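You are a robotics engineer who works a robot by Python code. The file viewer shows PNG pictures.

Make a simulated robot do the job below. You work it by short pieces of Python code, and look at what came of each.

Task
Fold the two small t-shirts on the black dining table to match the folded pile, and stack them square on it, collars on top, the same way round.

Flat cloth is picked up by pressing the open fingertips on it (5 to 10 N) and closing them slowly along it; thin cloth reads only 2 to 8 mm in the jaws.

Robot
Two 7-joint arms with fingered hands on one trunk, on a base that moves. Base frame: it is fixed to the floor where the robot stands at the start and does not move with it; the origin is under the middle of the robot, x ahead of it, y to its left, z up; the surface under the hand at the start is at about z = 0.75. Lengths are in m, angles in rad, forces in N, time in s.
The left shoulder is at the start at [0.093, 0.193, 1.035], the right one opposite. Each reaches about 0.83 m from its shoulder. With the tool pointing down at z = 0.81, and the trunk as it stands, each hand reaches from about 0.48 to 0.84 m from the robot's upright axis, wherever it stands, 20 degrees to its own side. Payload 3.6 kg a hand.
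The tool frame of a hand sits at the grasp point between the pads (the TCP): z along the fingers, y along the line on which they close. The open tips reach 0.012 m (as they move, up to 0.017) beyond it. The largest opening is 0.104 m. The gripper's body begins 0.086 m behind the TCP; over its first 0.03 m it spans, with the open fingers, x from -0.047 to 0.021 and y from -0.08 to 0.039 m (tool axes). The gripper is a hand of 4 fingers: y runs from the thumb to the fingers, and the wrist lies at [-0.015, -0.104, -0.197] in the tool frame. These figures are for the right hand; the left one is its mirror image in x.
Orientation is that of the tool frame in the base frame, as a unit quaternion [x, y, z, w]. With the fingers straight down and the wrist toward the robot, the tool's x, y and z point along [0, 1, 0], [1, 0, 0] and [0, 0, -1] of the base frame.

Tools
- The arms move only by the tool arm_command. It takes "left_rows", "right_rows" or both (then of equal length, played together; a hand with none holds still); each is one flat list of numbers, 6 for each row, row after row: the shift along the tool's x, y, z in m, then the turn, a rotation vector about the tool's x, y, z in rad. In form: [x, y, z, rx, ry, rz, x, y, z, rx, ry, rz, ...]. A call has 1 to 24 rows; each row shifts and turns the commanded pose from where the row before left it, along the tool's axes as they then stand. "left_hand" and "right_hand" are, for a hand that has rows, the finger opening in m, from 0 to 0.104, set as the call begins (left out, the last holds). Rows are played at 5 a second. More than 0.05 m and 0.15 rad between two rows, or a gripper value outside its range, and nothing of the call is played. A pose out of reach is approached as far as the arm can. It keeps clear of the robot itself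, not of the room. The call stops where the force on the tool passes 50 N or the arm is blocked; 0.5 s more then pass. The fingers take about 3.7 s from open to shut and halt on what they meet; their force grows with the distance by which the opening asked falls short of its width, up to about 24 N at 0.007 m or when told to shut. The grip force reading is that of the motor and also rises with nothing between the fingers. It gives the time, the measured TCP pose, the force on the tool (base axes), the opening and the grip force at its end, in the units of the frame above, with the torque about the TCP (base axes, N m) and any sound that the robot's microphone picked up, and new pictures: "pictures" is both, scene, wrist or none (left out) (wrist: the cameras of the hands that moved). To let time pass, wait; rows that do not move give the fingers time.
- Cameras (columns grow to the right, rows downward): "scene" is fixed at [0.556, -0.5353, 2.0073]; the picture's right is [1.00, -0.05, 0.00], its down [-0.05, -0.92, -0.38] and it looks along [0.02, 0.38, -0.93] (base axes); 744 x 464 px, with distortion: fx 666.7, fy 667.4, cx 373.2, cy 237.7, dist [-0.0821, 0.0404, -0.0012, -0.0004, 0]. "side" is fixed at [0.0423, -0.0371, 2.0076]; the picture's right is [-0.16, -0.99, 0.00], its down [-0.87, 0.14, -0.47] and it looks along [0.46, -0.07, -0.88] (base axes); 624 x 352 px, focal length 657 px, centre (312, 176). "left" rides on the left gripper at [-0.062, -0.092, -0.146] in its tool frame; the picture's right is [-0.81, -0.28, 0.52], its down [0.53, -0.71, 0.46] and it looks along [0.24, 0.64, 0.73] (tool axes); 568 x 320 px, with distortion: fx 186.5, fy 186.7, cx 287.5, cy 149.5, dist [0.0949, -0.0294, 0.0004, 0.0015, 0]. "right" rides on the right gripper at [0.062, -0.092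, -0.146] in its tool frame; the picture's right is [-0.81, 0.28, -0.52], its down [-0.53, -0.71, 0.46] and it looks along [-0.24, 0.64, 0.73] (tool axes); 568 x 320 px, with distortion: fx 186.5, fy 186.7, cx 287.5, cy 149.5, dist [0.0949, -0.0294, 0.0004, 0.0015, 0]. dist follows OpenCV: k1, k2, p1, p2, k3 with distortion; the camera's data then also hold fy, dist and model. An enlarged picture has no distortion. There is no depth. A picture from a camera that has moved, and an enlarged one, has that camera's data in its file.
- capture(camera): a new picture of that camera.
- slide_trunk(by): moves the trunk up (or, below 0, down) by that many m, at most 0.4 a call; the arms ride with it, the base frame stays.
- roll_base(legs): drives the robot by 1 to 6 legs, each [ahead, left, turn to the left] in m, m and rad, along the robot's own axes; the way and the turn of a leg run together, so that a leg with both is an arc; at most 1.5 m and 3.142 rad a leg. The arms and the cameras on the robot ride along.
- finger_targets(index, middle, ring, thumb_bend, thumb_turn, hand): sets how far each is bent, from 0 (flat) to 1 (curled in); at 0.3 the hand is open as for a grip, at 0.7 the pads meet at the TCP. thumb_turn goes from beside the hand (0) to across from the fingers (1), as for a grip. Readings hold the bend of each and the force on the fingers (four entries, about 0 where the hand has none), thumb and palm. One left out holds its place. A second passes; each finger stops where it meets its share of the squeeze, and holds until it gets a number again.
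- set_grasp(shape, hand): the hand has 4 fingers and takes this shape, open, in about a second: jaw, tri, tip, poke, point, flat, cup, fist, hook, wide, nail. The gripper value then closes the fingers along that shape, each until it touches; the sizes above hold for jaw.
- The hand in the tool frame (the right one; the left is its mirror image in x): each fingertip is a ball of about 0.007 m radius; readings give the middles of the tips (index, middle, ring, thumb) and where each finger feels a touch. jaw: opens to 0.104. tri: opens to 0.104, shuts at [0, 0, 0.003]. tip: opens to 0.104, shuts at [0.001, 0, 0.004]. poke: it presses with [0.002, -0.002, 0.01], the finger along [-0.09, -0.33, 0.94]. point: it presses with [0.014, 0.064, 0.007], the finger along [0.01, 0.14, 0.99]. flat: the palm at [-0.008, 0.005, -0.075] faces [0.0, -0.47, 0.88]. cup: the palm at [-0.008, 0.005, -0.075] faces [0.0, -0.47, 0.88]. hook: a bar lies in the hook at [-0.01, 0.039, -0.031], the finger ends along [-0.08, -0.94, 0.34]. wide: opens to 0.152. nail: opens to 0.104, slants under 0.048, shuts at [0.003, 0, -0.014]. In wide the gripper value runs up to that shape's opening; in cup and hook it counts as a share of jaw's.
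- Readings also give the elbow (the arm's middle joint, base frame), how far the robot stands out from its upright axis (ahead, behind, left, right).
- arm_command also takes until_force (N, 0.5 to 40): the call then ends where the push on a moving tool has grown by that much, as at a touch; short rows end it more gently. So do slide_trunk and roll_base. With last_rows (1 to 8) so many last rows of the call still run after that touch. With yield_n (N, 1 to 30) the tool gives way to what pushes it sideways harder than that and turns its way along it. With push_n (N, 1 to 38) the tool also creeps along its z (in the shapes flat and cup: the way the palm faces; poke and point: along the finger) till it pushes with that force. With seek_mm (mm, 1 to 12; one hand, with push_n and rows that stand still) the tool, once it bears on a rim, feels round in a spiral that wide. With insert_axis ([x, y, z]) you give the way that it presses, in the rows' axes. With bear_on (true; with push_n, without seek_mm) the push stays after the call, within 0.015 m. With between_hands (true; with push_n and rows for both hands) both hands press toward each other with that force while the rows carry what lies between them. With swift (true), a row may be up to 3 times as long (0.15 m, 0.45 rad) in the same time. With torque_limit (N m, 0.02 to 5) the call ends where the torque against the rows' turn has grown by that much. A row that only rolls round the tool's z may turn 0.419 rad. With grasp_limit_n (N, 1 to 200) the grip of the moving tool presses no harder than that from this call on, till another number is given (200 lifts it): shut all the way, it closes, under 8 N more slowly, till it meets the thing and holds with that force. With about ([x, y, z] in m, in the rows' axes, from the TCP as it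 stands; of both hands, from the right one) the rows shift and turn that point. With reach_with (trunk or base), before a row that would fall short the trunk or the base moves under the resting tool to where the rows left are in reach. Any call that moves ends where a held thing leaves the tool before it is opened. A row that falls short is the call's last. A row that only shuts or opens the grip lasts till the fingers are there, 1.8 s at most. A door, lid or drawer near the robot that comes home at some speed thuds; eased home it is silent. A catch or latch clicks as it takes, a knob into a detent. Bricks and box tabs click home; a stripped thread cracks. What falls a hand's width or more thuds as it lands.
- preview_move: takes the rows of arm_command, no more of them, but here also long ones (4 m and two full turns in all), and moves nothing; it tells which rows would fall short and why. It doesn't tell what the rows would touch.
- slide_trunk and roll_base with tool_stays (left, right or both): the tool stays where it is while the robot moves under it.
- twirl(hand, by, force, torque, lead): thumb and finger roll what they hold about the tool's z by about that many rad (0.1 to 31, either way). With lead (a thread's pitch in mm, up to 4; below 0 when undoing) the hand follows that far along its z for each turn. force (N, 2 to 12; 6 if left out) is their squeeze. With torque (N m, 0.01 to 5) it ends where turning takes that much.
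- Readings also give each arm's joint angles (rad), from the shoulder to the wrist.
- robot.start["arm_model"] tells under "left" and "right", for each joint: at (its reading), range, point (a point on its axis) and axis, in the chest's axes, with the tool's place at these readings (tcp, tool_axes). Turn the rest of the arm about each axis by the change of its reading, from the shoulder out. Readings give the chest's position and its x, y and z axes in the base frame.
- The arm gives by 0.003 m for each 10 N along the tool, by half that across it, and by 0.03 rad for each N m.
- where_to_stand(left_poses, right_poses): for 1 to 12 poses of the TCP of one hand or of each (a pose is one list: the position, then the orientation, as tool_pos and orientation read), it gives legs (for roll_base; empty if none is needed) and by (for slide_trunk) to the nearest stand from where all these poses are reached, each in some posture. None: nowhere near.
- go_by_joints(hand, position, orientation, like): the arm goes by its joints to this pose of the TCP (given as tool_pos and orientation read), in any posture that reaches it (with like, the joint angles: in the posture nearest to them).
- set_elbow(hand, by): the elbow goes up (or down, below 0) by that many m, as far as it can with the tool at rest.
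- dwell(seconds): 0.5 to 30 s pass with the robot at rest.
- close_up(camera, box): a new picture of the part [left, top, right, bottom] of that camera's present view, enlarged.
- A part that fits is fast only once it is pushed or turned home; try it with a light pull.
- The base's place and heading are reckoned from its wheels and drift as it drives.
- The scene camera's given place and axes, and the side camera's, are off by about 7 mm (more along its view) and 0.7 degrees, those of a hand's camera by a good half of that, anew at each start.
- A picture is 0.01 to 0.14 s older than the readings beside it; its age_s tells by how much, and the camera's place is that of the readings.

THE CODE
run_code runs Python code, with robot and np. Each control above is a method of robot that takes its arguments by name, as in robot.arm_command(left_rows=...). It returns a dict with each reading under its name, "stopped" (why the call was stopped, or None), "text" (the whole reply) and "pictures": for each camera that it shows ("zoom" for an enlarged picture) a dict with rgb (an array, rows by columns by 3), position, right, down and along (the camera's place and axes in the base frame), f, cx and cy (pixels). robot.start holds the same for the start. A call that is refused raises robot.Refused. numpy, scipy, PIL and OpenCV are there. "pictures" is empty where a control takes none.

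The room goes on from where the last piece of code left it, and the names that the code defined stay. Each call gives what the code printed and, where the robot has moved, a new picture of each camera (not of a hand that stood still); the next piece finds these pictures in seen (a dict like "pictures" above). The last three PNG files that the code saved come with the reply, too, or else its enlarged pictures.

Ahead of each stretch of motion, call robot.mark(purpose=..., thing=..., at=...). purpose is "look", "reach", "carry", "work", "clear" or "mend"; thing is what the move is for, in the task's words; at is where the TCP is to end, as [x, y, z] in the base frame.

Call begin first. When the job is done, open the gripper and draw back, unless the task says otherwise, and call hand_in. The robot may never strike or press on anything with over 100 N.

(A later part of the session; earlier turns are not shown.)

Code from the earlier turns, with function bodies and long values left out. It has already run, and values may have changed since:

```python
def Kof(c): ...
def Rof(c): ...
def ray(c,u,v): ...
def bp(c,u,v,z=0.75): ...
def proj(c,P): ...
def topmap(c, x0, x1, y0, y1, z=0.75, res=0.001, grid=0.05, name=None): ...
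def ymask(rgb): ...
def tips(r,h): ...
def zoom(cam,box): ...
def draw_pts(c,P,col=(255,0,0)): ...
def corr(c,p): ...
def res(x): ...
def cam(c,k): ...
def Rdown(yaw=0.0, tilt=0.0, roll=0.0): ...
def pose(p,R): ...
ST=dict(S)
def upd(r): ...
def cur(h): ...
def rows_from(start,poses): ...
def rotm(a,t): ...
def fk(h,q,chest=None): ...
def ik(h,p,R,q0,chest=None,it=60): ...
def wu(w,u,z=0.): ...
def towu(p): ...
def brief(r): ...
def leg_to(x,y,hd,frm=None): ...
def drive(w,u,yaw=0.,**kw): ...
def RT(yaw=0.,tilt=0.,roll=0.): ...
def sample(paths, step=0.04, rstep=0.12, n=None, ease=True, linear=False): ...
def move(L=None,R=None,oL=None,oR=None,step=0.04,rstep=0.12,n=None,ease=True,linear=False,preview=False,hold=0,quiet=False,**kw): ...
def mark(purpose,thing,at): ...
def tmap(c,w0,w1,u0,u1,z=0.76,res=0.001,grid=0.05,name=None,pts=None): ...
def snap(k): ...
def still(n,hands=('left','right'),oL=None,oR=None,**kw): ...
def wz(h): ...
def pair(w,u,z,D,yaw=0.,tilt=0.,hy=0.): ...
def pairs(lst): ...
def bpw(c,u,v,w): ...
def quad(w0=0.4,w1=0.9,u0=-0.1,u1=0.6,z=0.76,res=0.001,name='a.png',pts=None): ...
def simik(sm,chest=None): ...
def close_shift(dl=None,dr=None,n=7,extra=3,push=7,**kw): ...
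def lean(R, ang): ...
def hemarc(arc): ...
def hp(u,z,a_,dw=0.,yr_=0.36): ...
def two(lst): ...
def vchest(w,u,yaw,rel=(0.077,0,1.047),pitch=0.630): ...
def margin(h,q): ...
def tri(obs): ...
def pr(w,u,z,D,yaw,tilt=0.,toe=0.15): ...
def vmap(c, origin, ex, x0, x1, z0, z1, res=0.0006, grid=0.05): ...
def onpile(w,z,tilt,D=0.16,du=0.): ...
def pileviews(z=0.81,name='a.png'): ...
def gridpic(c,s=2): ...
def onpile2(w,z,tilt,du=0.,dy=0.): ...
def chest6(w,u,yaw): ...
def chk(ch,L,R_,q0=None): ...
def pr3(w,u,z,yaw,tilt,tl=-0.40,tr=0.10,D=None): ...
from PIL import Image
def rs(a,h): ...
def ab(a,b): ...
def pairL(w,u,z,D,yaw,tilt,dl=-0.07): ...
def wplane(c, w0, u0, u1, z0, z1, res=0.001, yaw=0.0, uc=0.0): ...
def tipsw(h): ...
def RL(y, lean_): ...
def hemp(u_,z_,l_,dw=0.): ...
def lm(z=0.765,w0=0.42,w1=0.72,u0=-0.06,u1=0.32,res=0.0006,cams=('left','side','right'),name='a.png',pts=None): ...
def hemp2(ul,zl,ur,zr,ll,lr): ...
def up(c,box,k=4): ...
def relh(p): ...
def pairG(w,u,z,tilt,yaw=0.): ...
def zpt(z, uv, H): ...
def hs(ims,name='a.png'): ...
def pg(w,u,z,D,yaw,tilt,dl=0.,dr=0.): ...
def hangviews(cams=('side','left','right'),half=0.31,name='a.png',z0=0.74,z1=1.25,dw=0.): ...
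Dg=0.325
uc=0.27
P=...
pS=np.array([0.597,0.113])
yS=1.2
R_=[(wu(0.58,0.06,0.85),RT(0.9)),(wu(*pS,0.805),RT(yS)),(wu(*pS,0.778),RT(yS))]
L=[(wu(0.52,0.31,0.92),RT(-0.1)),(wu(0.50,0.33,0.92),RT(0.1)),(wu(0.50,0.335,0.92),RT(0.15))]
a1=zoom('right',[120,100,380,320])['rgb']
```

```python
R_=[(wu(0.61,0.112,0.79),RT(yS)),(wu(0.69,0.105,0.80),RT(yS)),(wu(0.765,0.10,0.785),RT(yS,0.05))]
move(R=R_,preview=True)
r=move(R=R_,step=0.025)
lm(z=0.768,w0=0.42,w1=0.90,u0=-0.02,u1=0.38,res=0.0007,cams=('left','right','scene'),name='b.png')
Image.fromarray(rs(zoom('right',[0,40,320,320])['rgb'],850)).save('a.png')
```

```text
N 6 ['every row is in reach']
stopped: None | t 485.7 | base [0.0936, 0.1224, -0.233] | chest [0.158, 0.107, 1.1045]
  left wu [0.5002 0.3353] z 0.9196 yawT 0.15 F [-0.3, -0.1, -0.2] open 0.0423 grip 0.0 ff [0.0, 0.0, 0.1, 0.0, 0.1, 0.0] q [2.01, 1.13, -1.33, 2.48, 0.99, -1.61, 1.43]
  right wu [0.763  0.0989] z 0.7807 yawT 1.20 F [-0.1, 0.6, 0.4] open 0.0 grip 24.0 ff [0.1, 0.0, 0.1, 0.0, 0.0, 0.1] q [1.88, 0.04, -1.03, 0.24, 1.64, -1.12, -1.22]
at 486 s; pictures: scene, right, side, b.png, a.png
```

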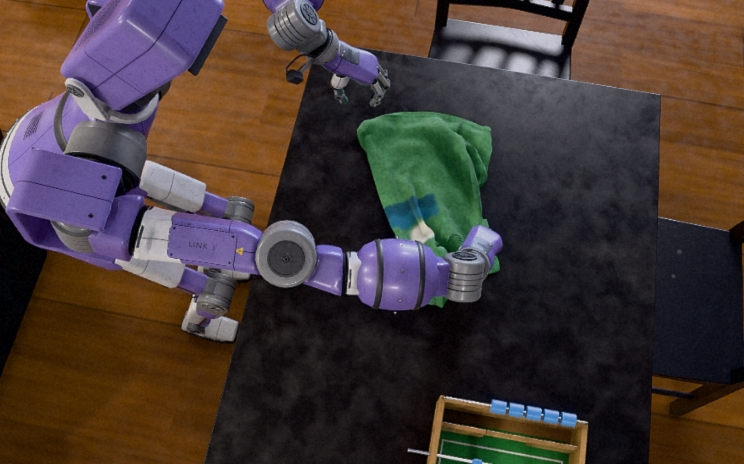

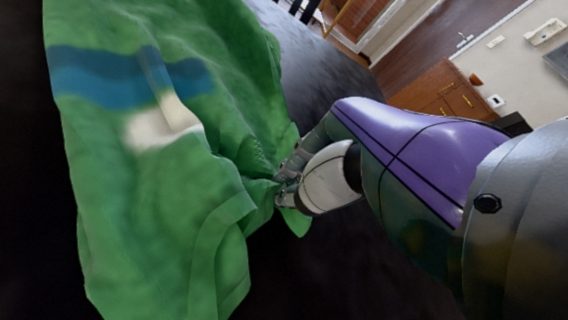

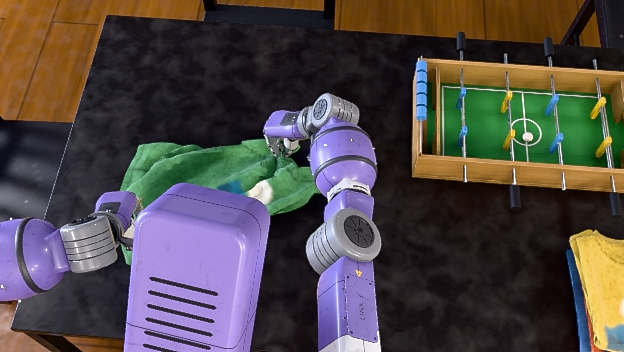

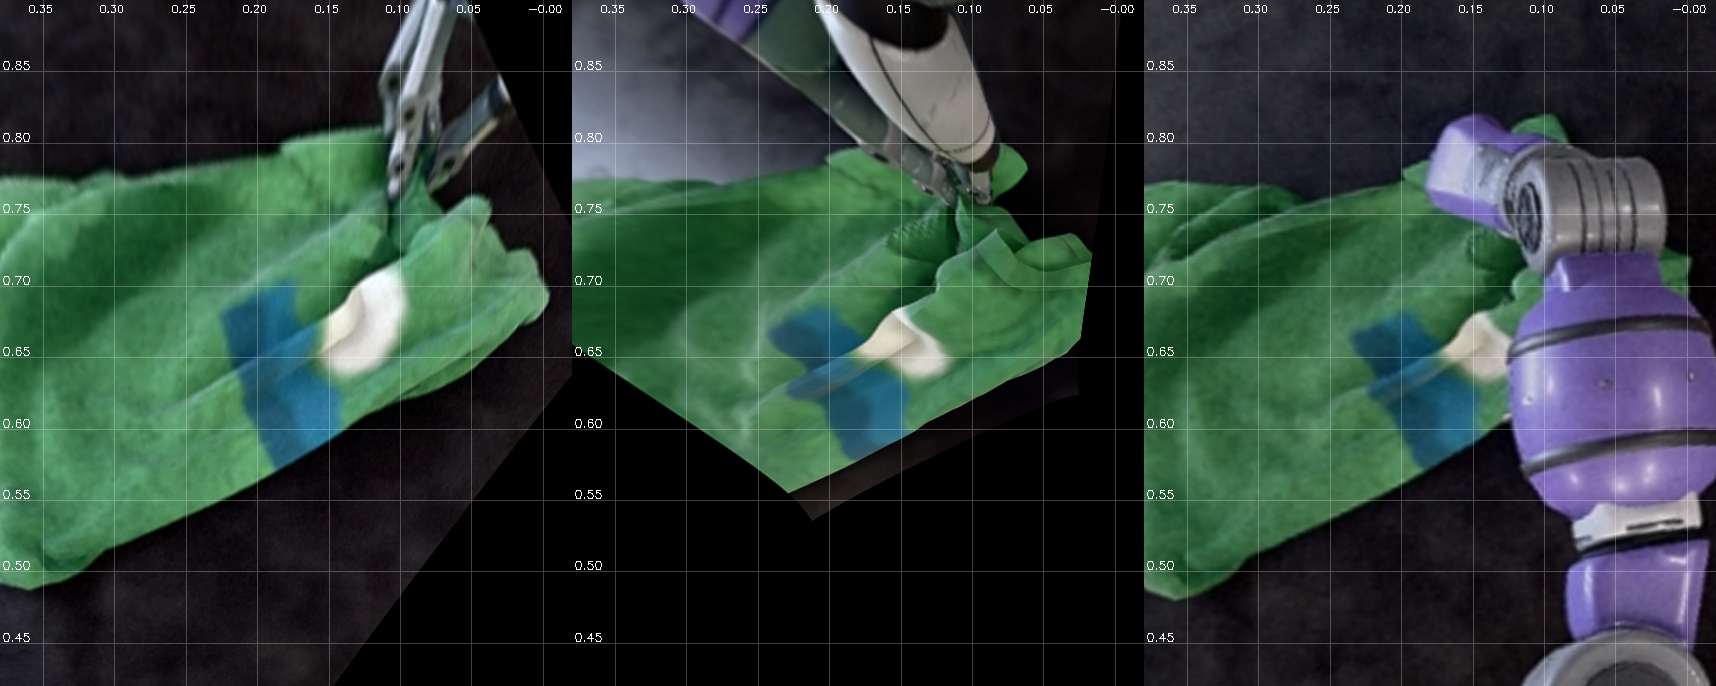

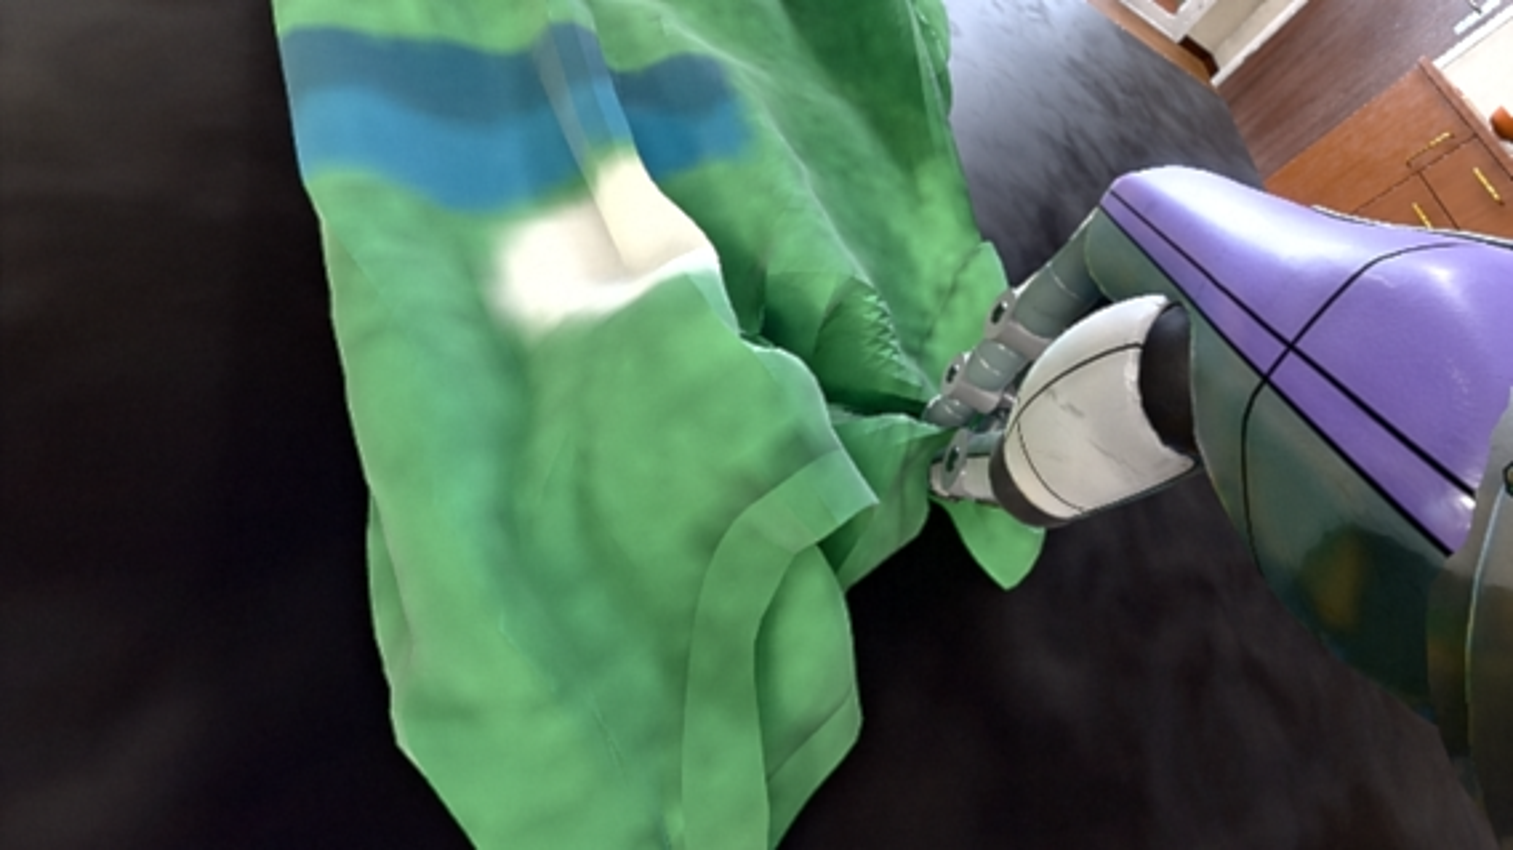

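```python
R_=[(wu(0.72,0.09,0.87),RT(1.15,0.05)),(wu(0.63,0.06,1.0),RT(1.1,0.05)),(wu(0.54,0.02,1.11),RT(1.1,0.05))]
move(R=R_,preview=True)
r=move(R=R_,step=0.035)
Image.fromarray(rs(zoom('left',[290,0,568,280])['rgb'],850)).save('a.png')
Image.fromarray(rs(zoom('scene',[290,120,490,320])['rgb'],850)).save('b.png')
Image.fromarray(rs(zoom('right',[100,100,400,320])['rgb'],850)).save('c.png')
```

```text
N 12 ['every row is in reach']
stopped: None | t 488.9 | base [0.0936, 0.1224, -0.233] | chest [0.158, 0.1069, 1.1036]
  left wu [0.5001 0.3352] z 0.9194 yawT 0.15 F [-0.3, -0.4, -0.1] open 0.0423 grip 0.1 ff [0.1, 0.0, 0.0, 0.0, 0.1, 0.1] q [2.02, 1.13, -1.32, 2.48, 0.99, -1.61, 1.43]
  right wu [0.5415 0.0206] z 1.1105 yawT 1.09 F [0.2, 0.5, -0.7] open 0.0 grip 24.0 ff [0.0, 0.1, 0.0, 0.0, 0.1, 0.0] q [2.24, 0.87, -0.97, 1.82, 1.85, -1.5, -0.03]
at 490 s; pictures: scene, right, side, a.png, b.png, c.png
```

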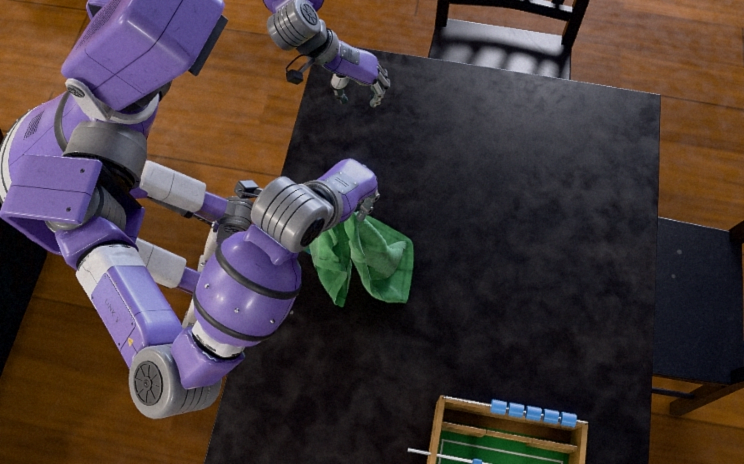

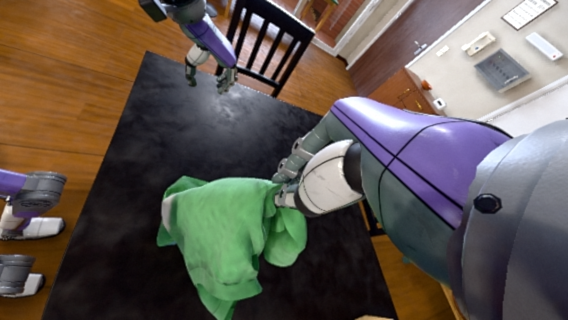

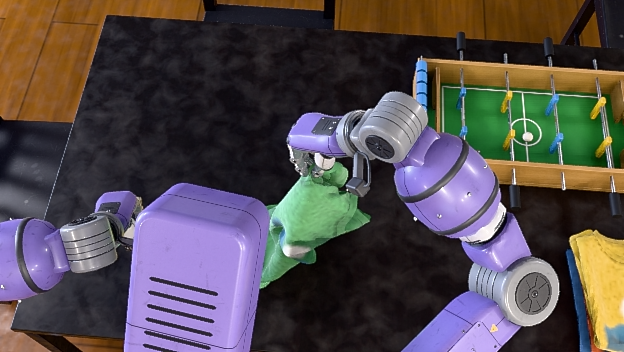

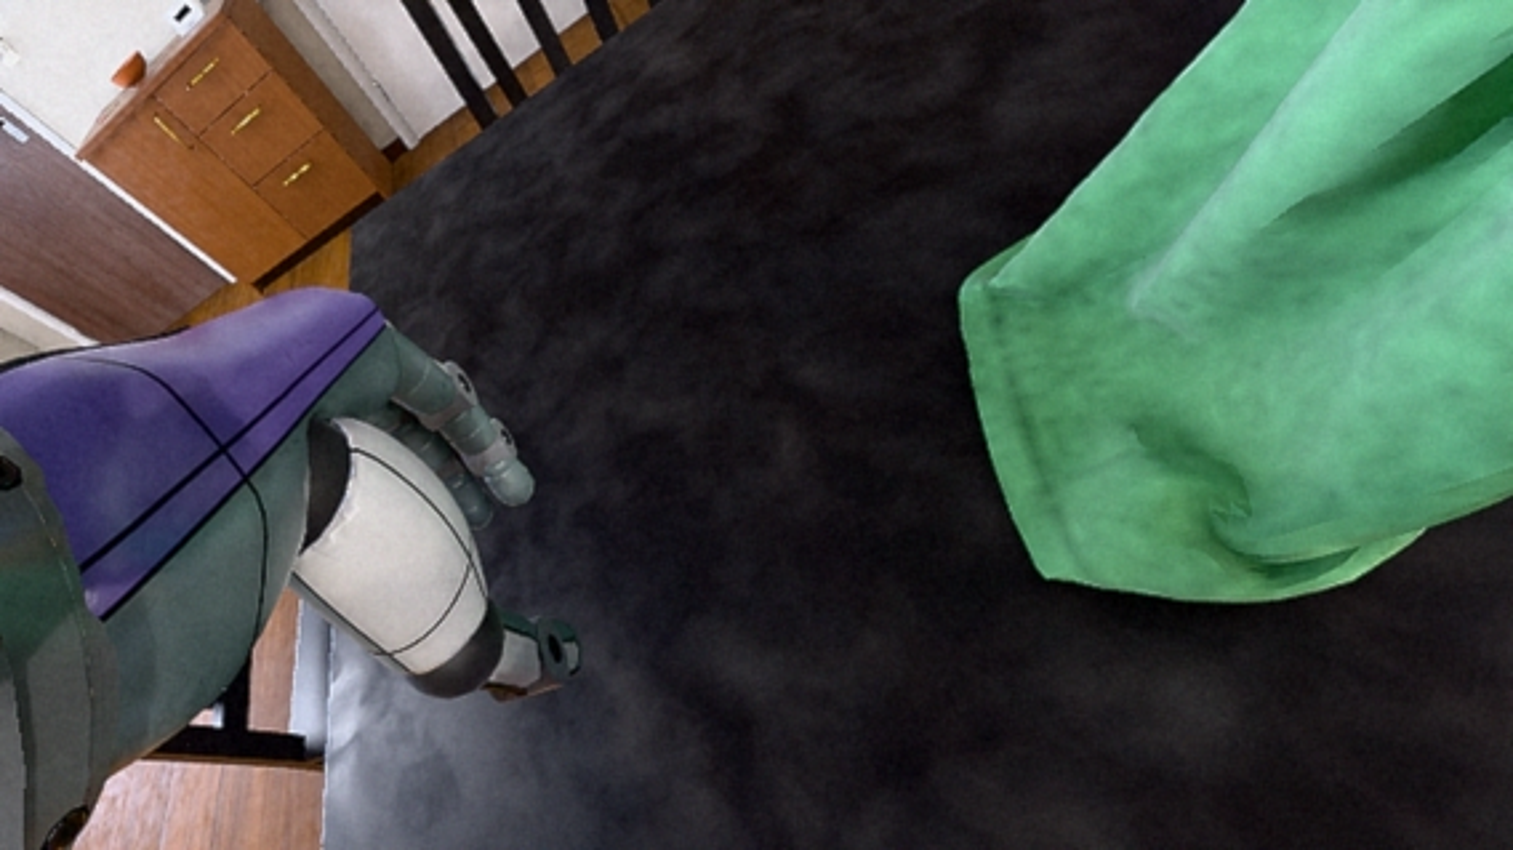

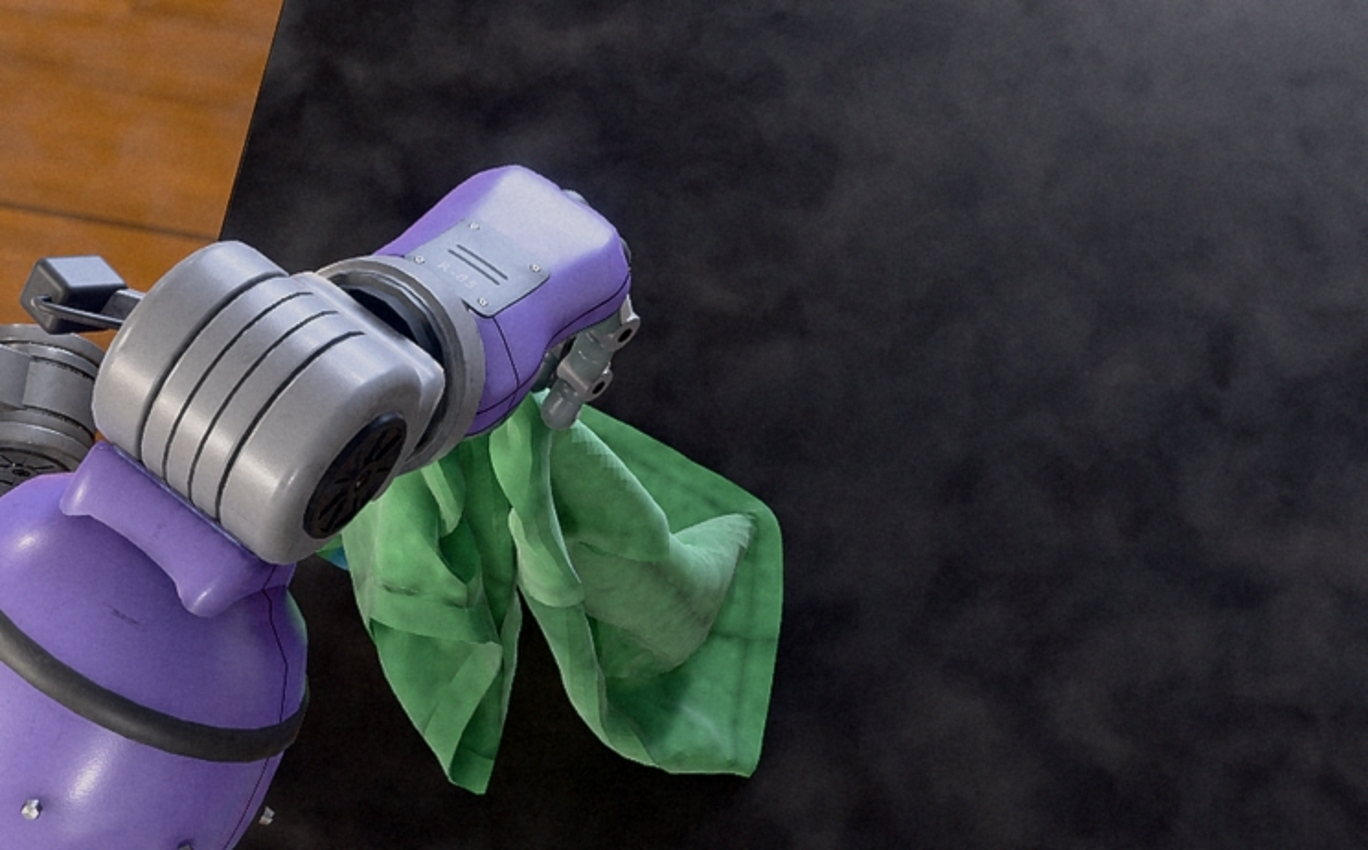

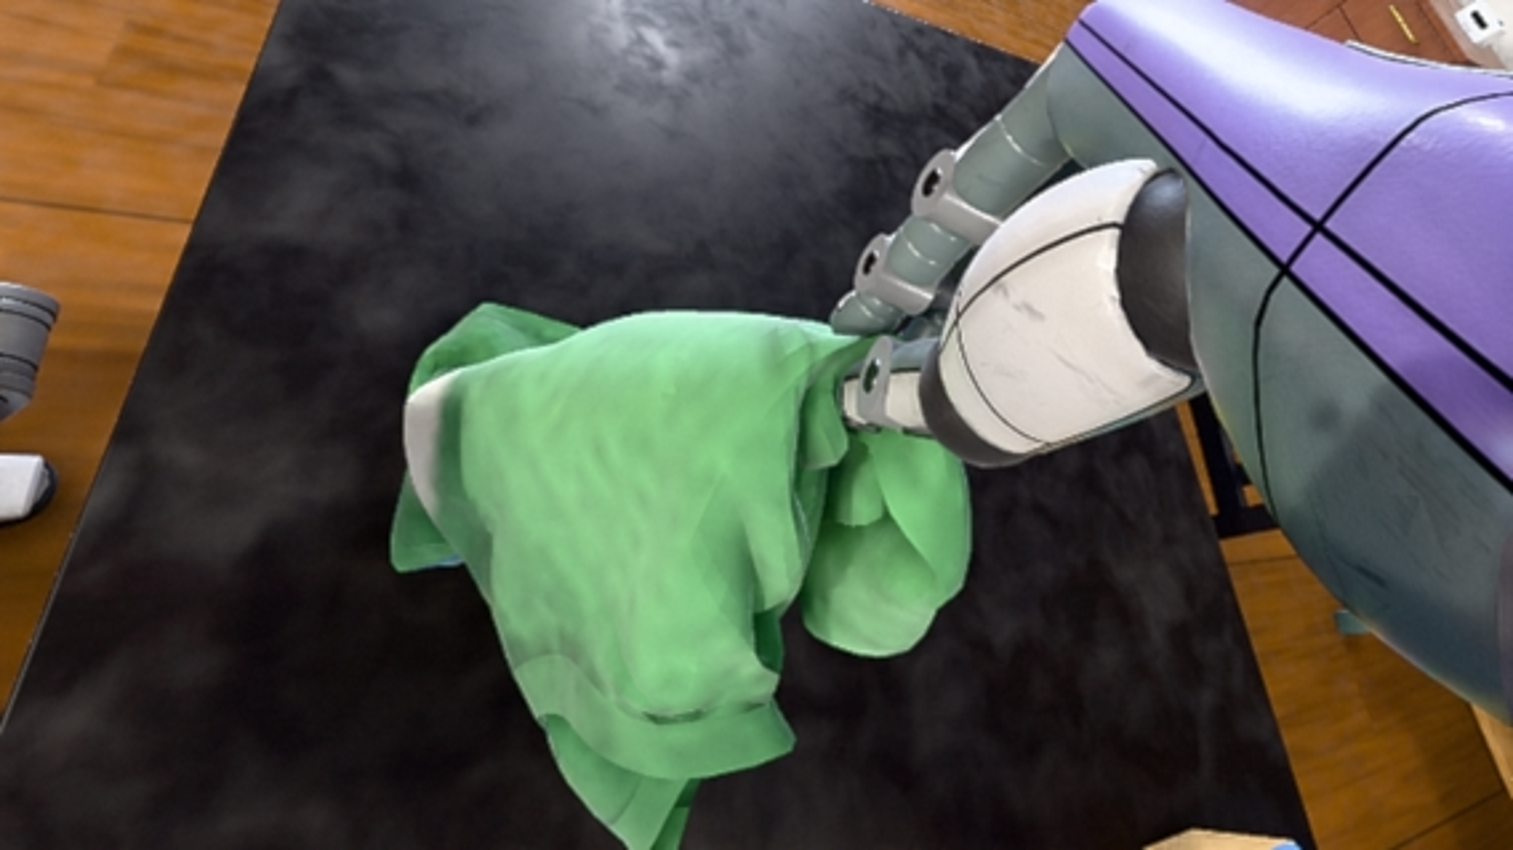

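```python
R_=[(wu(0.47,0.01,1.09),RT(1.1,0.0)),(wu(0.49,0.0,1.03),RT(1.1,0.0)),(wu(0.60,-0.005,0.93),RT(1.1,0.05)),(wu(0.70,0.0,0.83),RT(1.1,0.05)),(wu(0.735,0.0,0.785),RT(1.1,0.05))]
move(R=R_,preview=True)
r=move(R=R_,step=0.03)
lm(z=0.772,w0=0.33,w1=0.83,u0=-0.2,u1=0.25,res=0.0007,cams=('side','right','scene'),name='b.png')
Image.fromarray(rs(zoom('right',[0,40,320,320])['rgb'],850)).save('a.png')
```

```text
N 14 ['every row is in reach']
stopped: None | t 494.4 | base [0.0936, 0.1224, -0.233] | chest [0.1581, 0.107, 1.1034]
  left wu [0.5001 0.3352] z 0.9194 yawT 0.15 F [-0.4, -0.2, 0.4] open 0.0423 grip 0.0 ff [0.0, 0.1, 0.1, 0.0, 0.0, 0.0] q [2.02, 1.13, -1.32, 2.48, 0.99, -1.61, 1.43]
  right wu [0.7351 0.0015] z 0.7847 yawT 1.10 F [-0.1, 0.5, 0.6] open 0.0 grip 24.1 ff [0.0, 0.0, 0.1, 0.0, 0.0, 0.1] q [1.76, 0.5, -1.12, 0.9, 1.69, -1.08, -0.92]
at 495 s; pictures: scene, right, side, b.png, a.png
```

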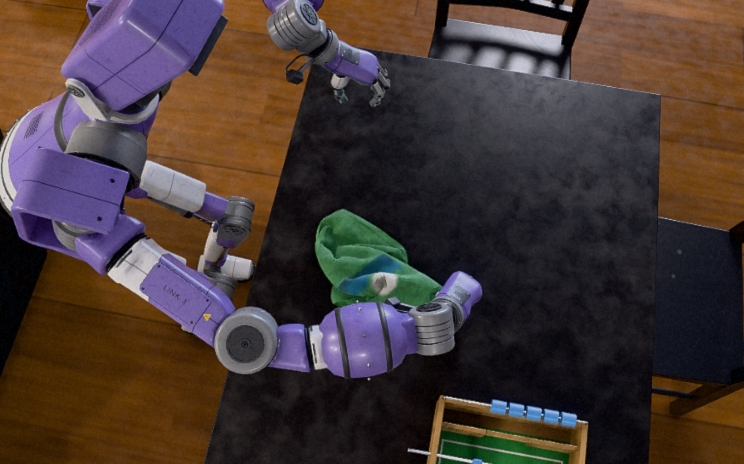

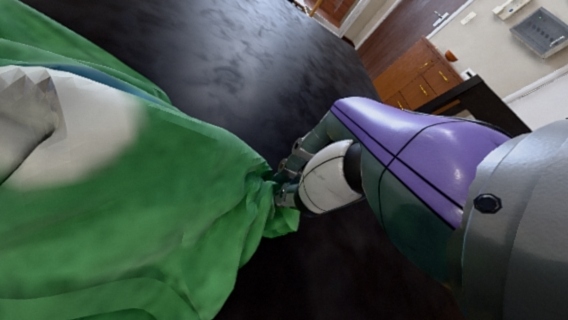

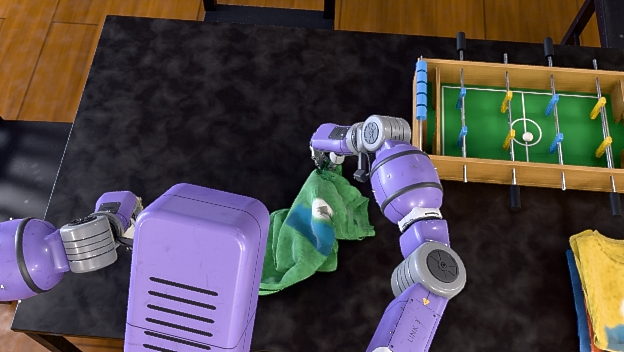

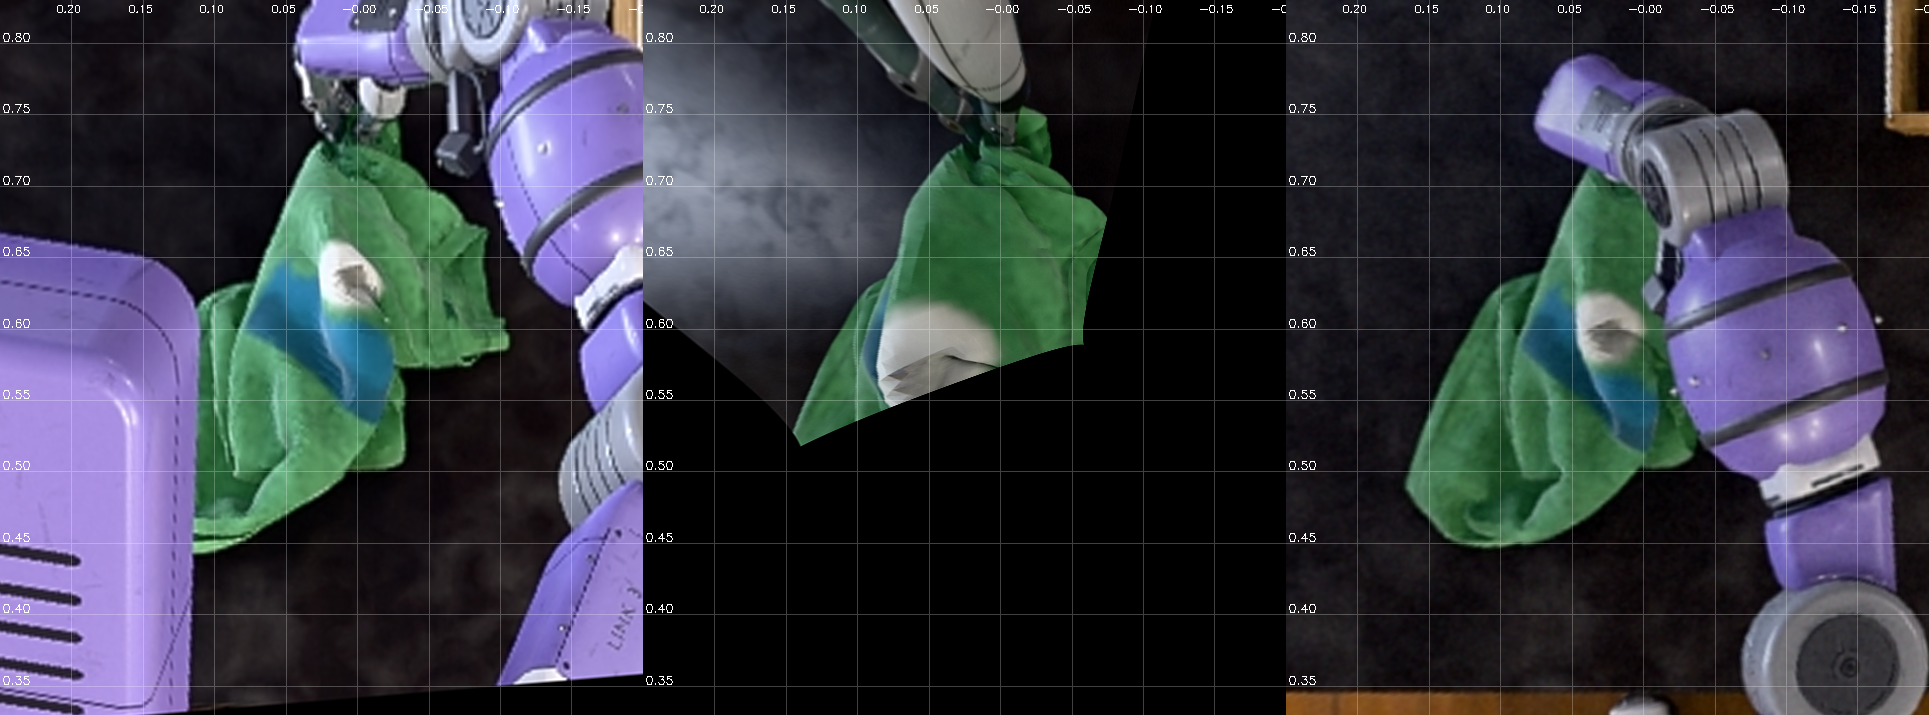

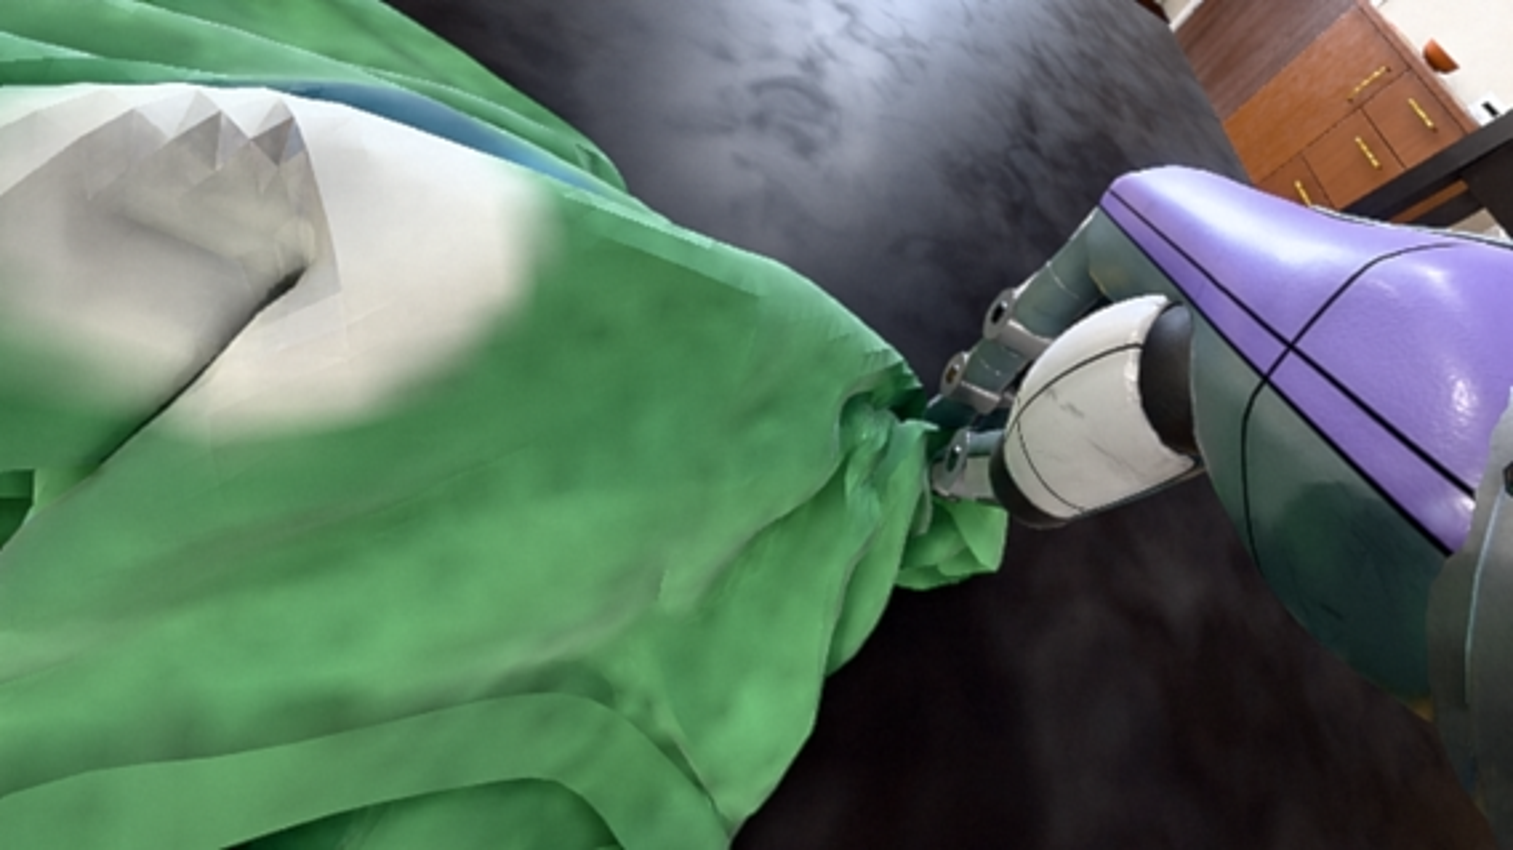

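```python
Image.fromarray(rs(zoom('side',[245,155,395,305])['rgb'],900)).save('a.png')
Image.fromarray(rs(zoom('scene',[300,195,450,325])['rgb'],900)).save('b.png')
Image.fromarray(rs(zoom('left',[390,0,568,200])['rgb'],900)).save('c.png')
```

```text
at 495 s; pictures: a.png, b.png, c.png
```

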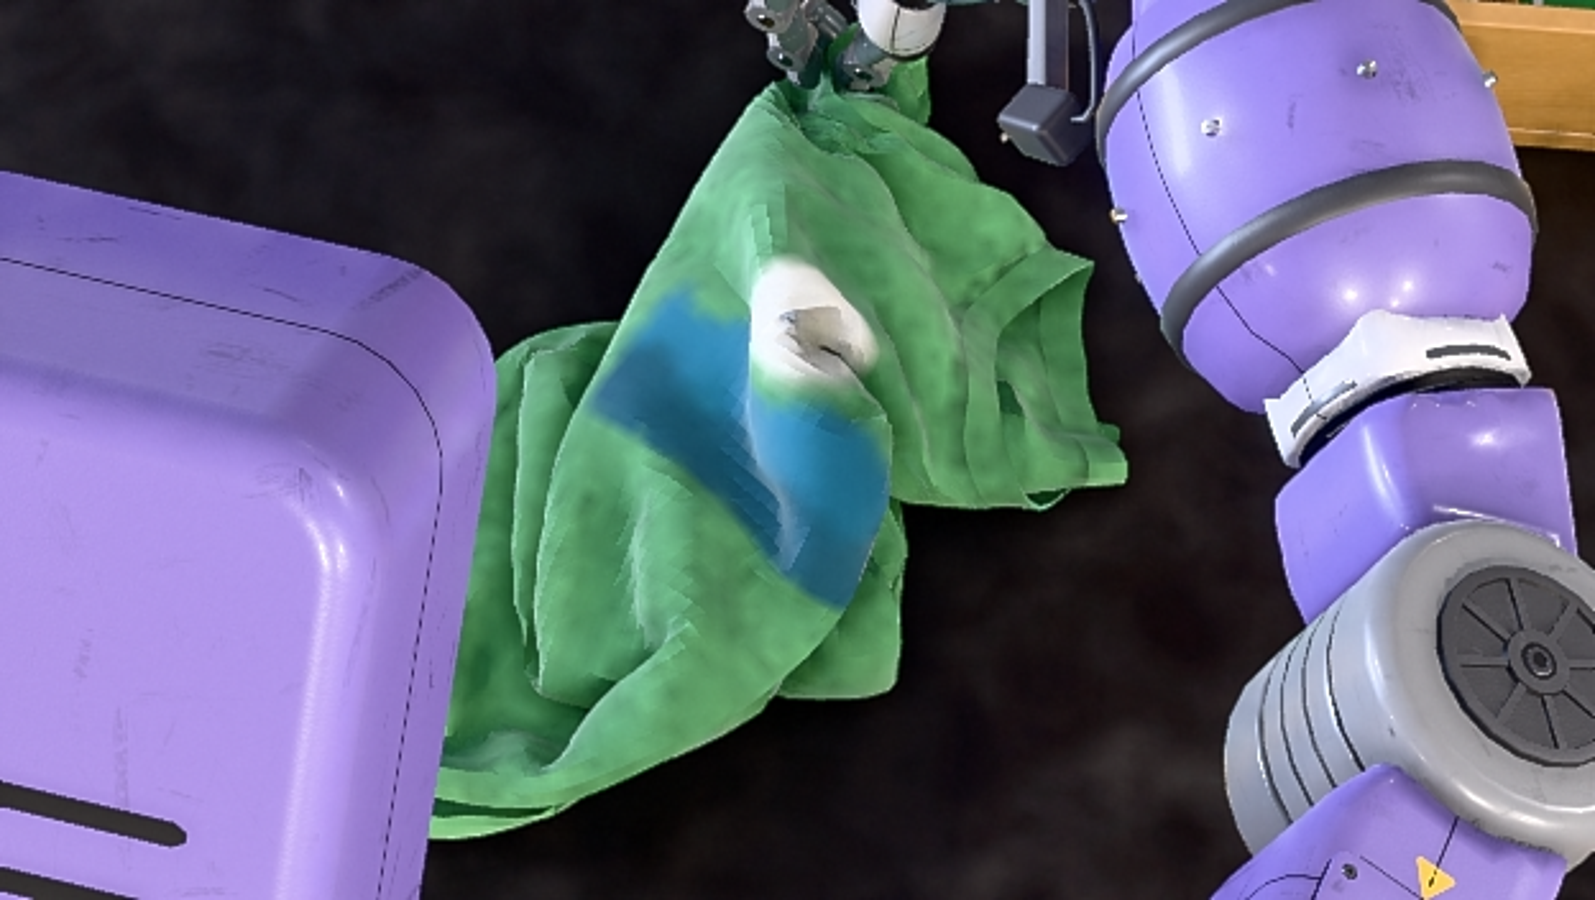

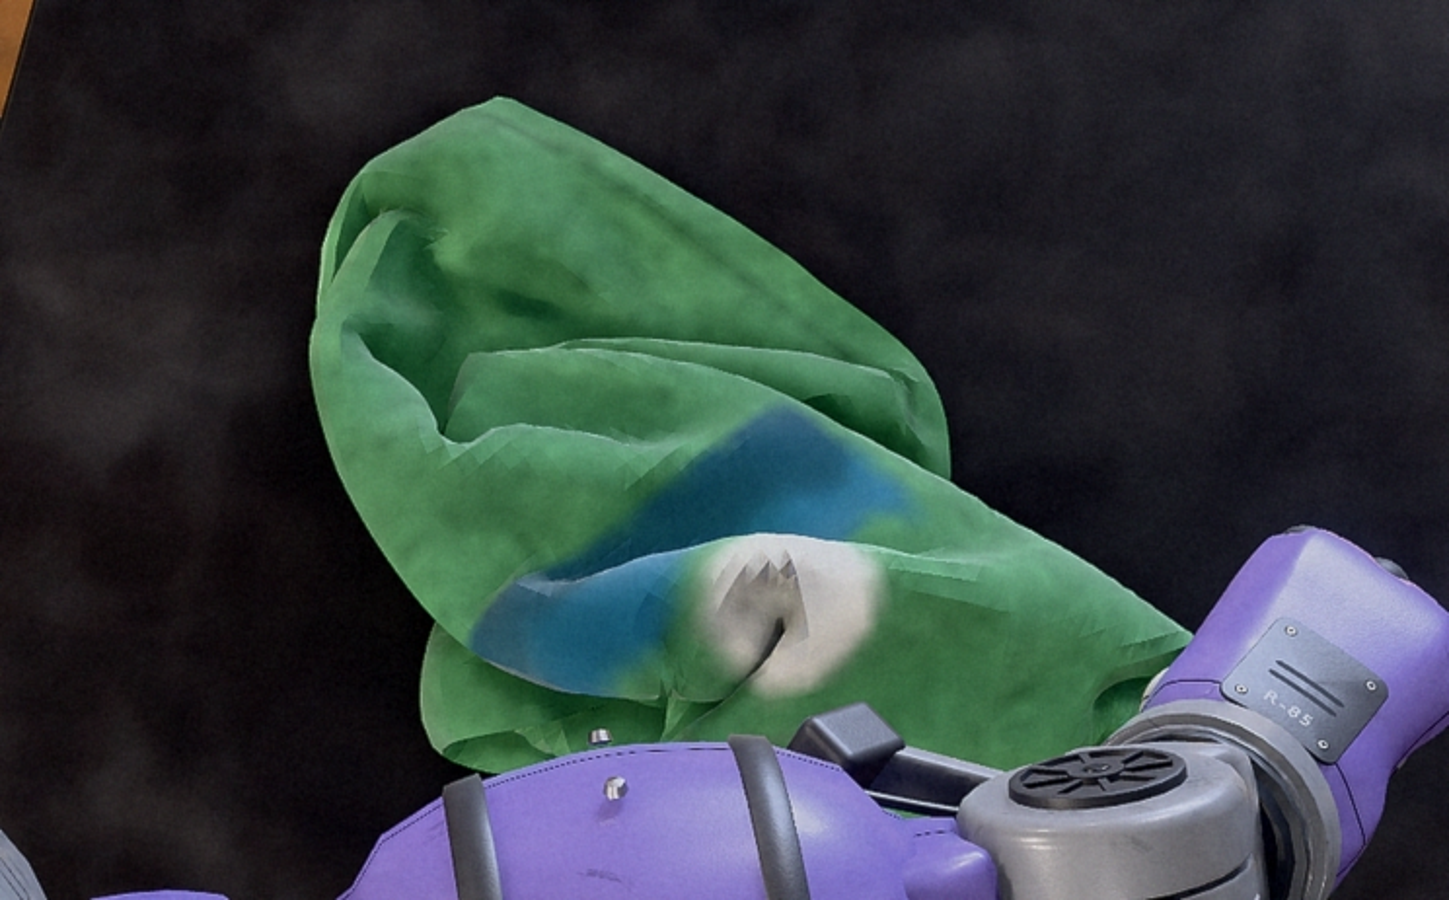

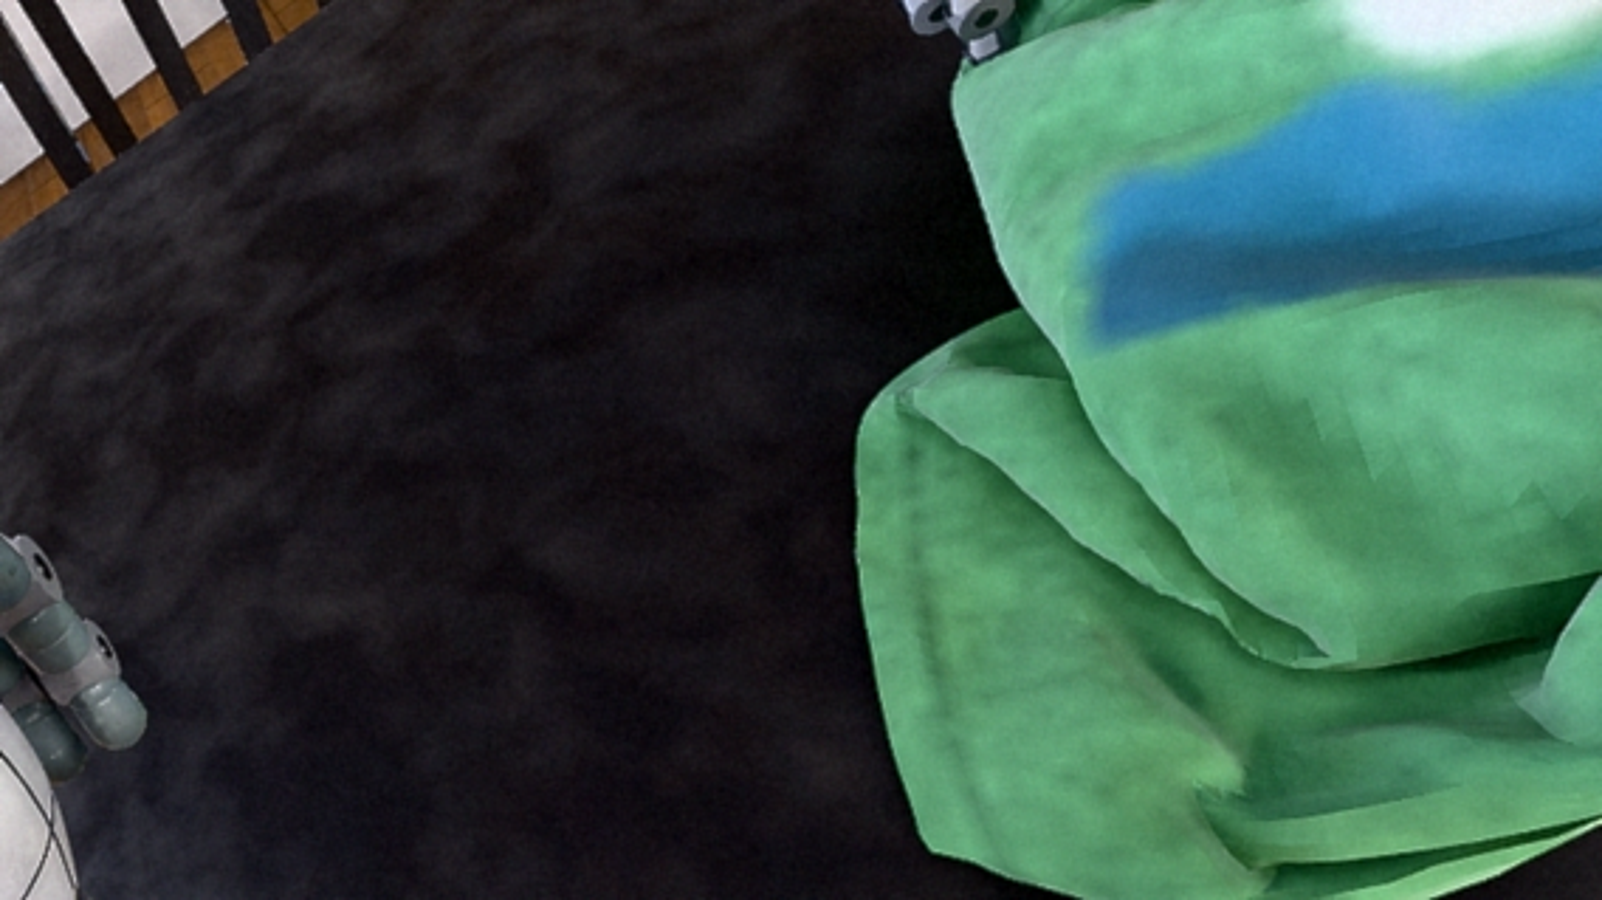

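```python
mark('mend','green t-shirt',wu(0.59,-0.08,0.77))
r=move(R=[(wu(0.738,0.0,0.785),RT(1.1,0.05))],oR=0.04,n=6,ease=False,quiet=True)
r=move(R=[(wu(0.735,-0.005,0.85),RT(1.05,0.05)),(wu(0.60,0.0,0.91),RT(0.45,0.0))],L=[(wu(0.52,0.31,0.92),RT(0.0)),(wu(0.62,0.24,0.92),RT(-0.55))],quiet=True)
drive(0.10,0.14,np.radians(-20))
lm(z=0.768,w0=0.48,w1=0.80,u0=-0.16,u1=0.12,res=0.00045,cams=('left','right','scene'),name='b.png')
Image.fromarray(rs(zoom('left',[270,60,500,280])['rgb'],850)).save('a.png')
Image.fromarray(rs(zoom('right',[100,60,330,280])['rgb'],850)).save('c.png')
```

```text
stopped: None | t 500.5 | base [0.1337, 0.1138, -0.588] | chest [0.185, 0.0764, 1.1041]
  left wu [0.6578 0.0415] z 0.9198 yawT -0.89 F [-0.2, 0.1, 0.4] open 0.0423 grip 0.1 ff [0.0, 0.1, 0.0, 0.1, 0.1, 0.0] q [2.02, 0.81, -1.34, 1.9, 1.2, -1.18, 0.57]
  right wu [ 0.555  -0.1782] z 0.9105 yawT 0.10 F [0.2, 0.7, 0.2] open 0.0409 grip 0.0 ff [0.1, 0.1, 0.0, 0.1, 0.0, 0.0] q [1.91, 0.97, -1.23, 2.03, 1.14, -1.23, 0.62]
at 501 s; pictures: scene, right, left, side, b.png, a.png, c.png
```

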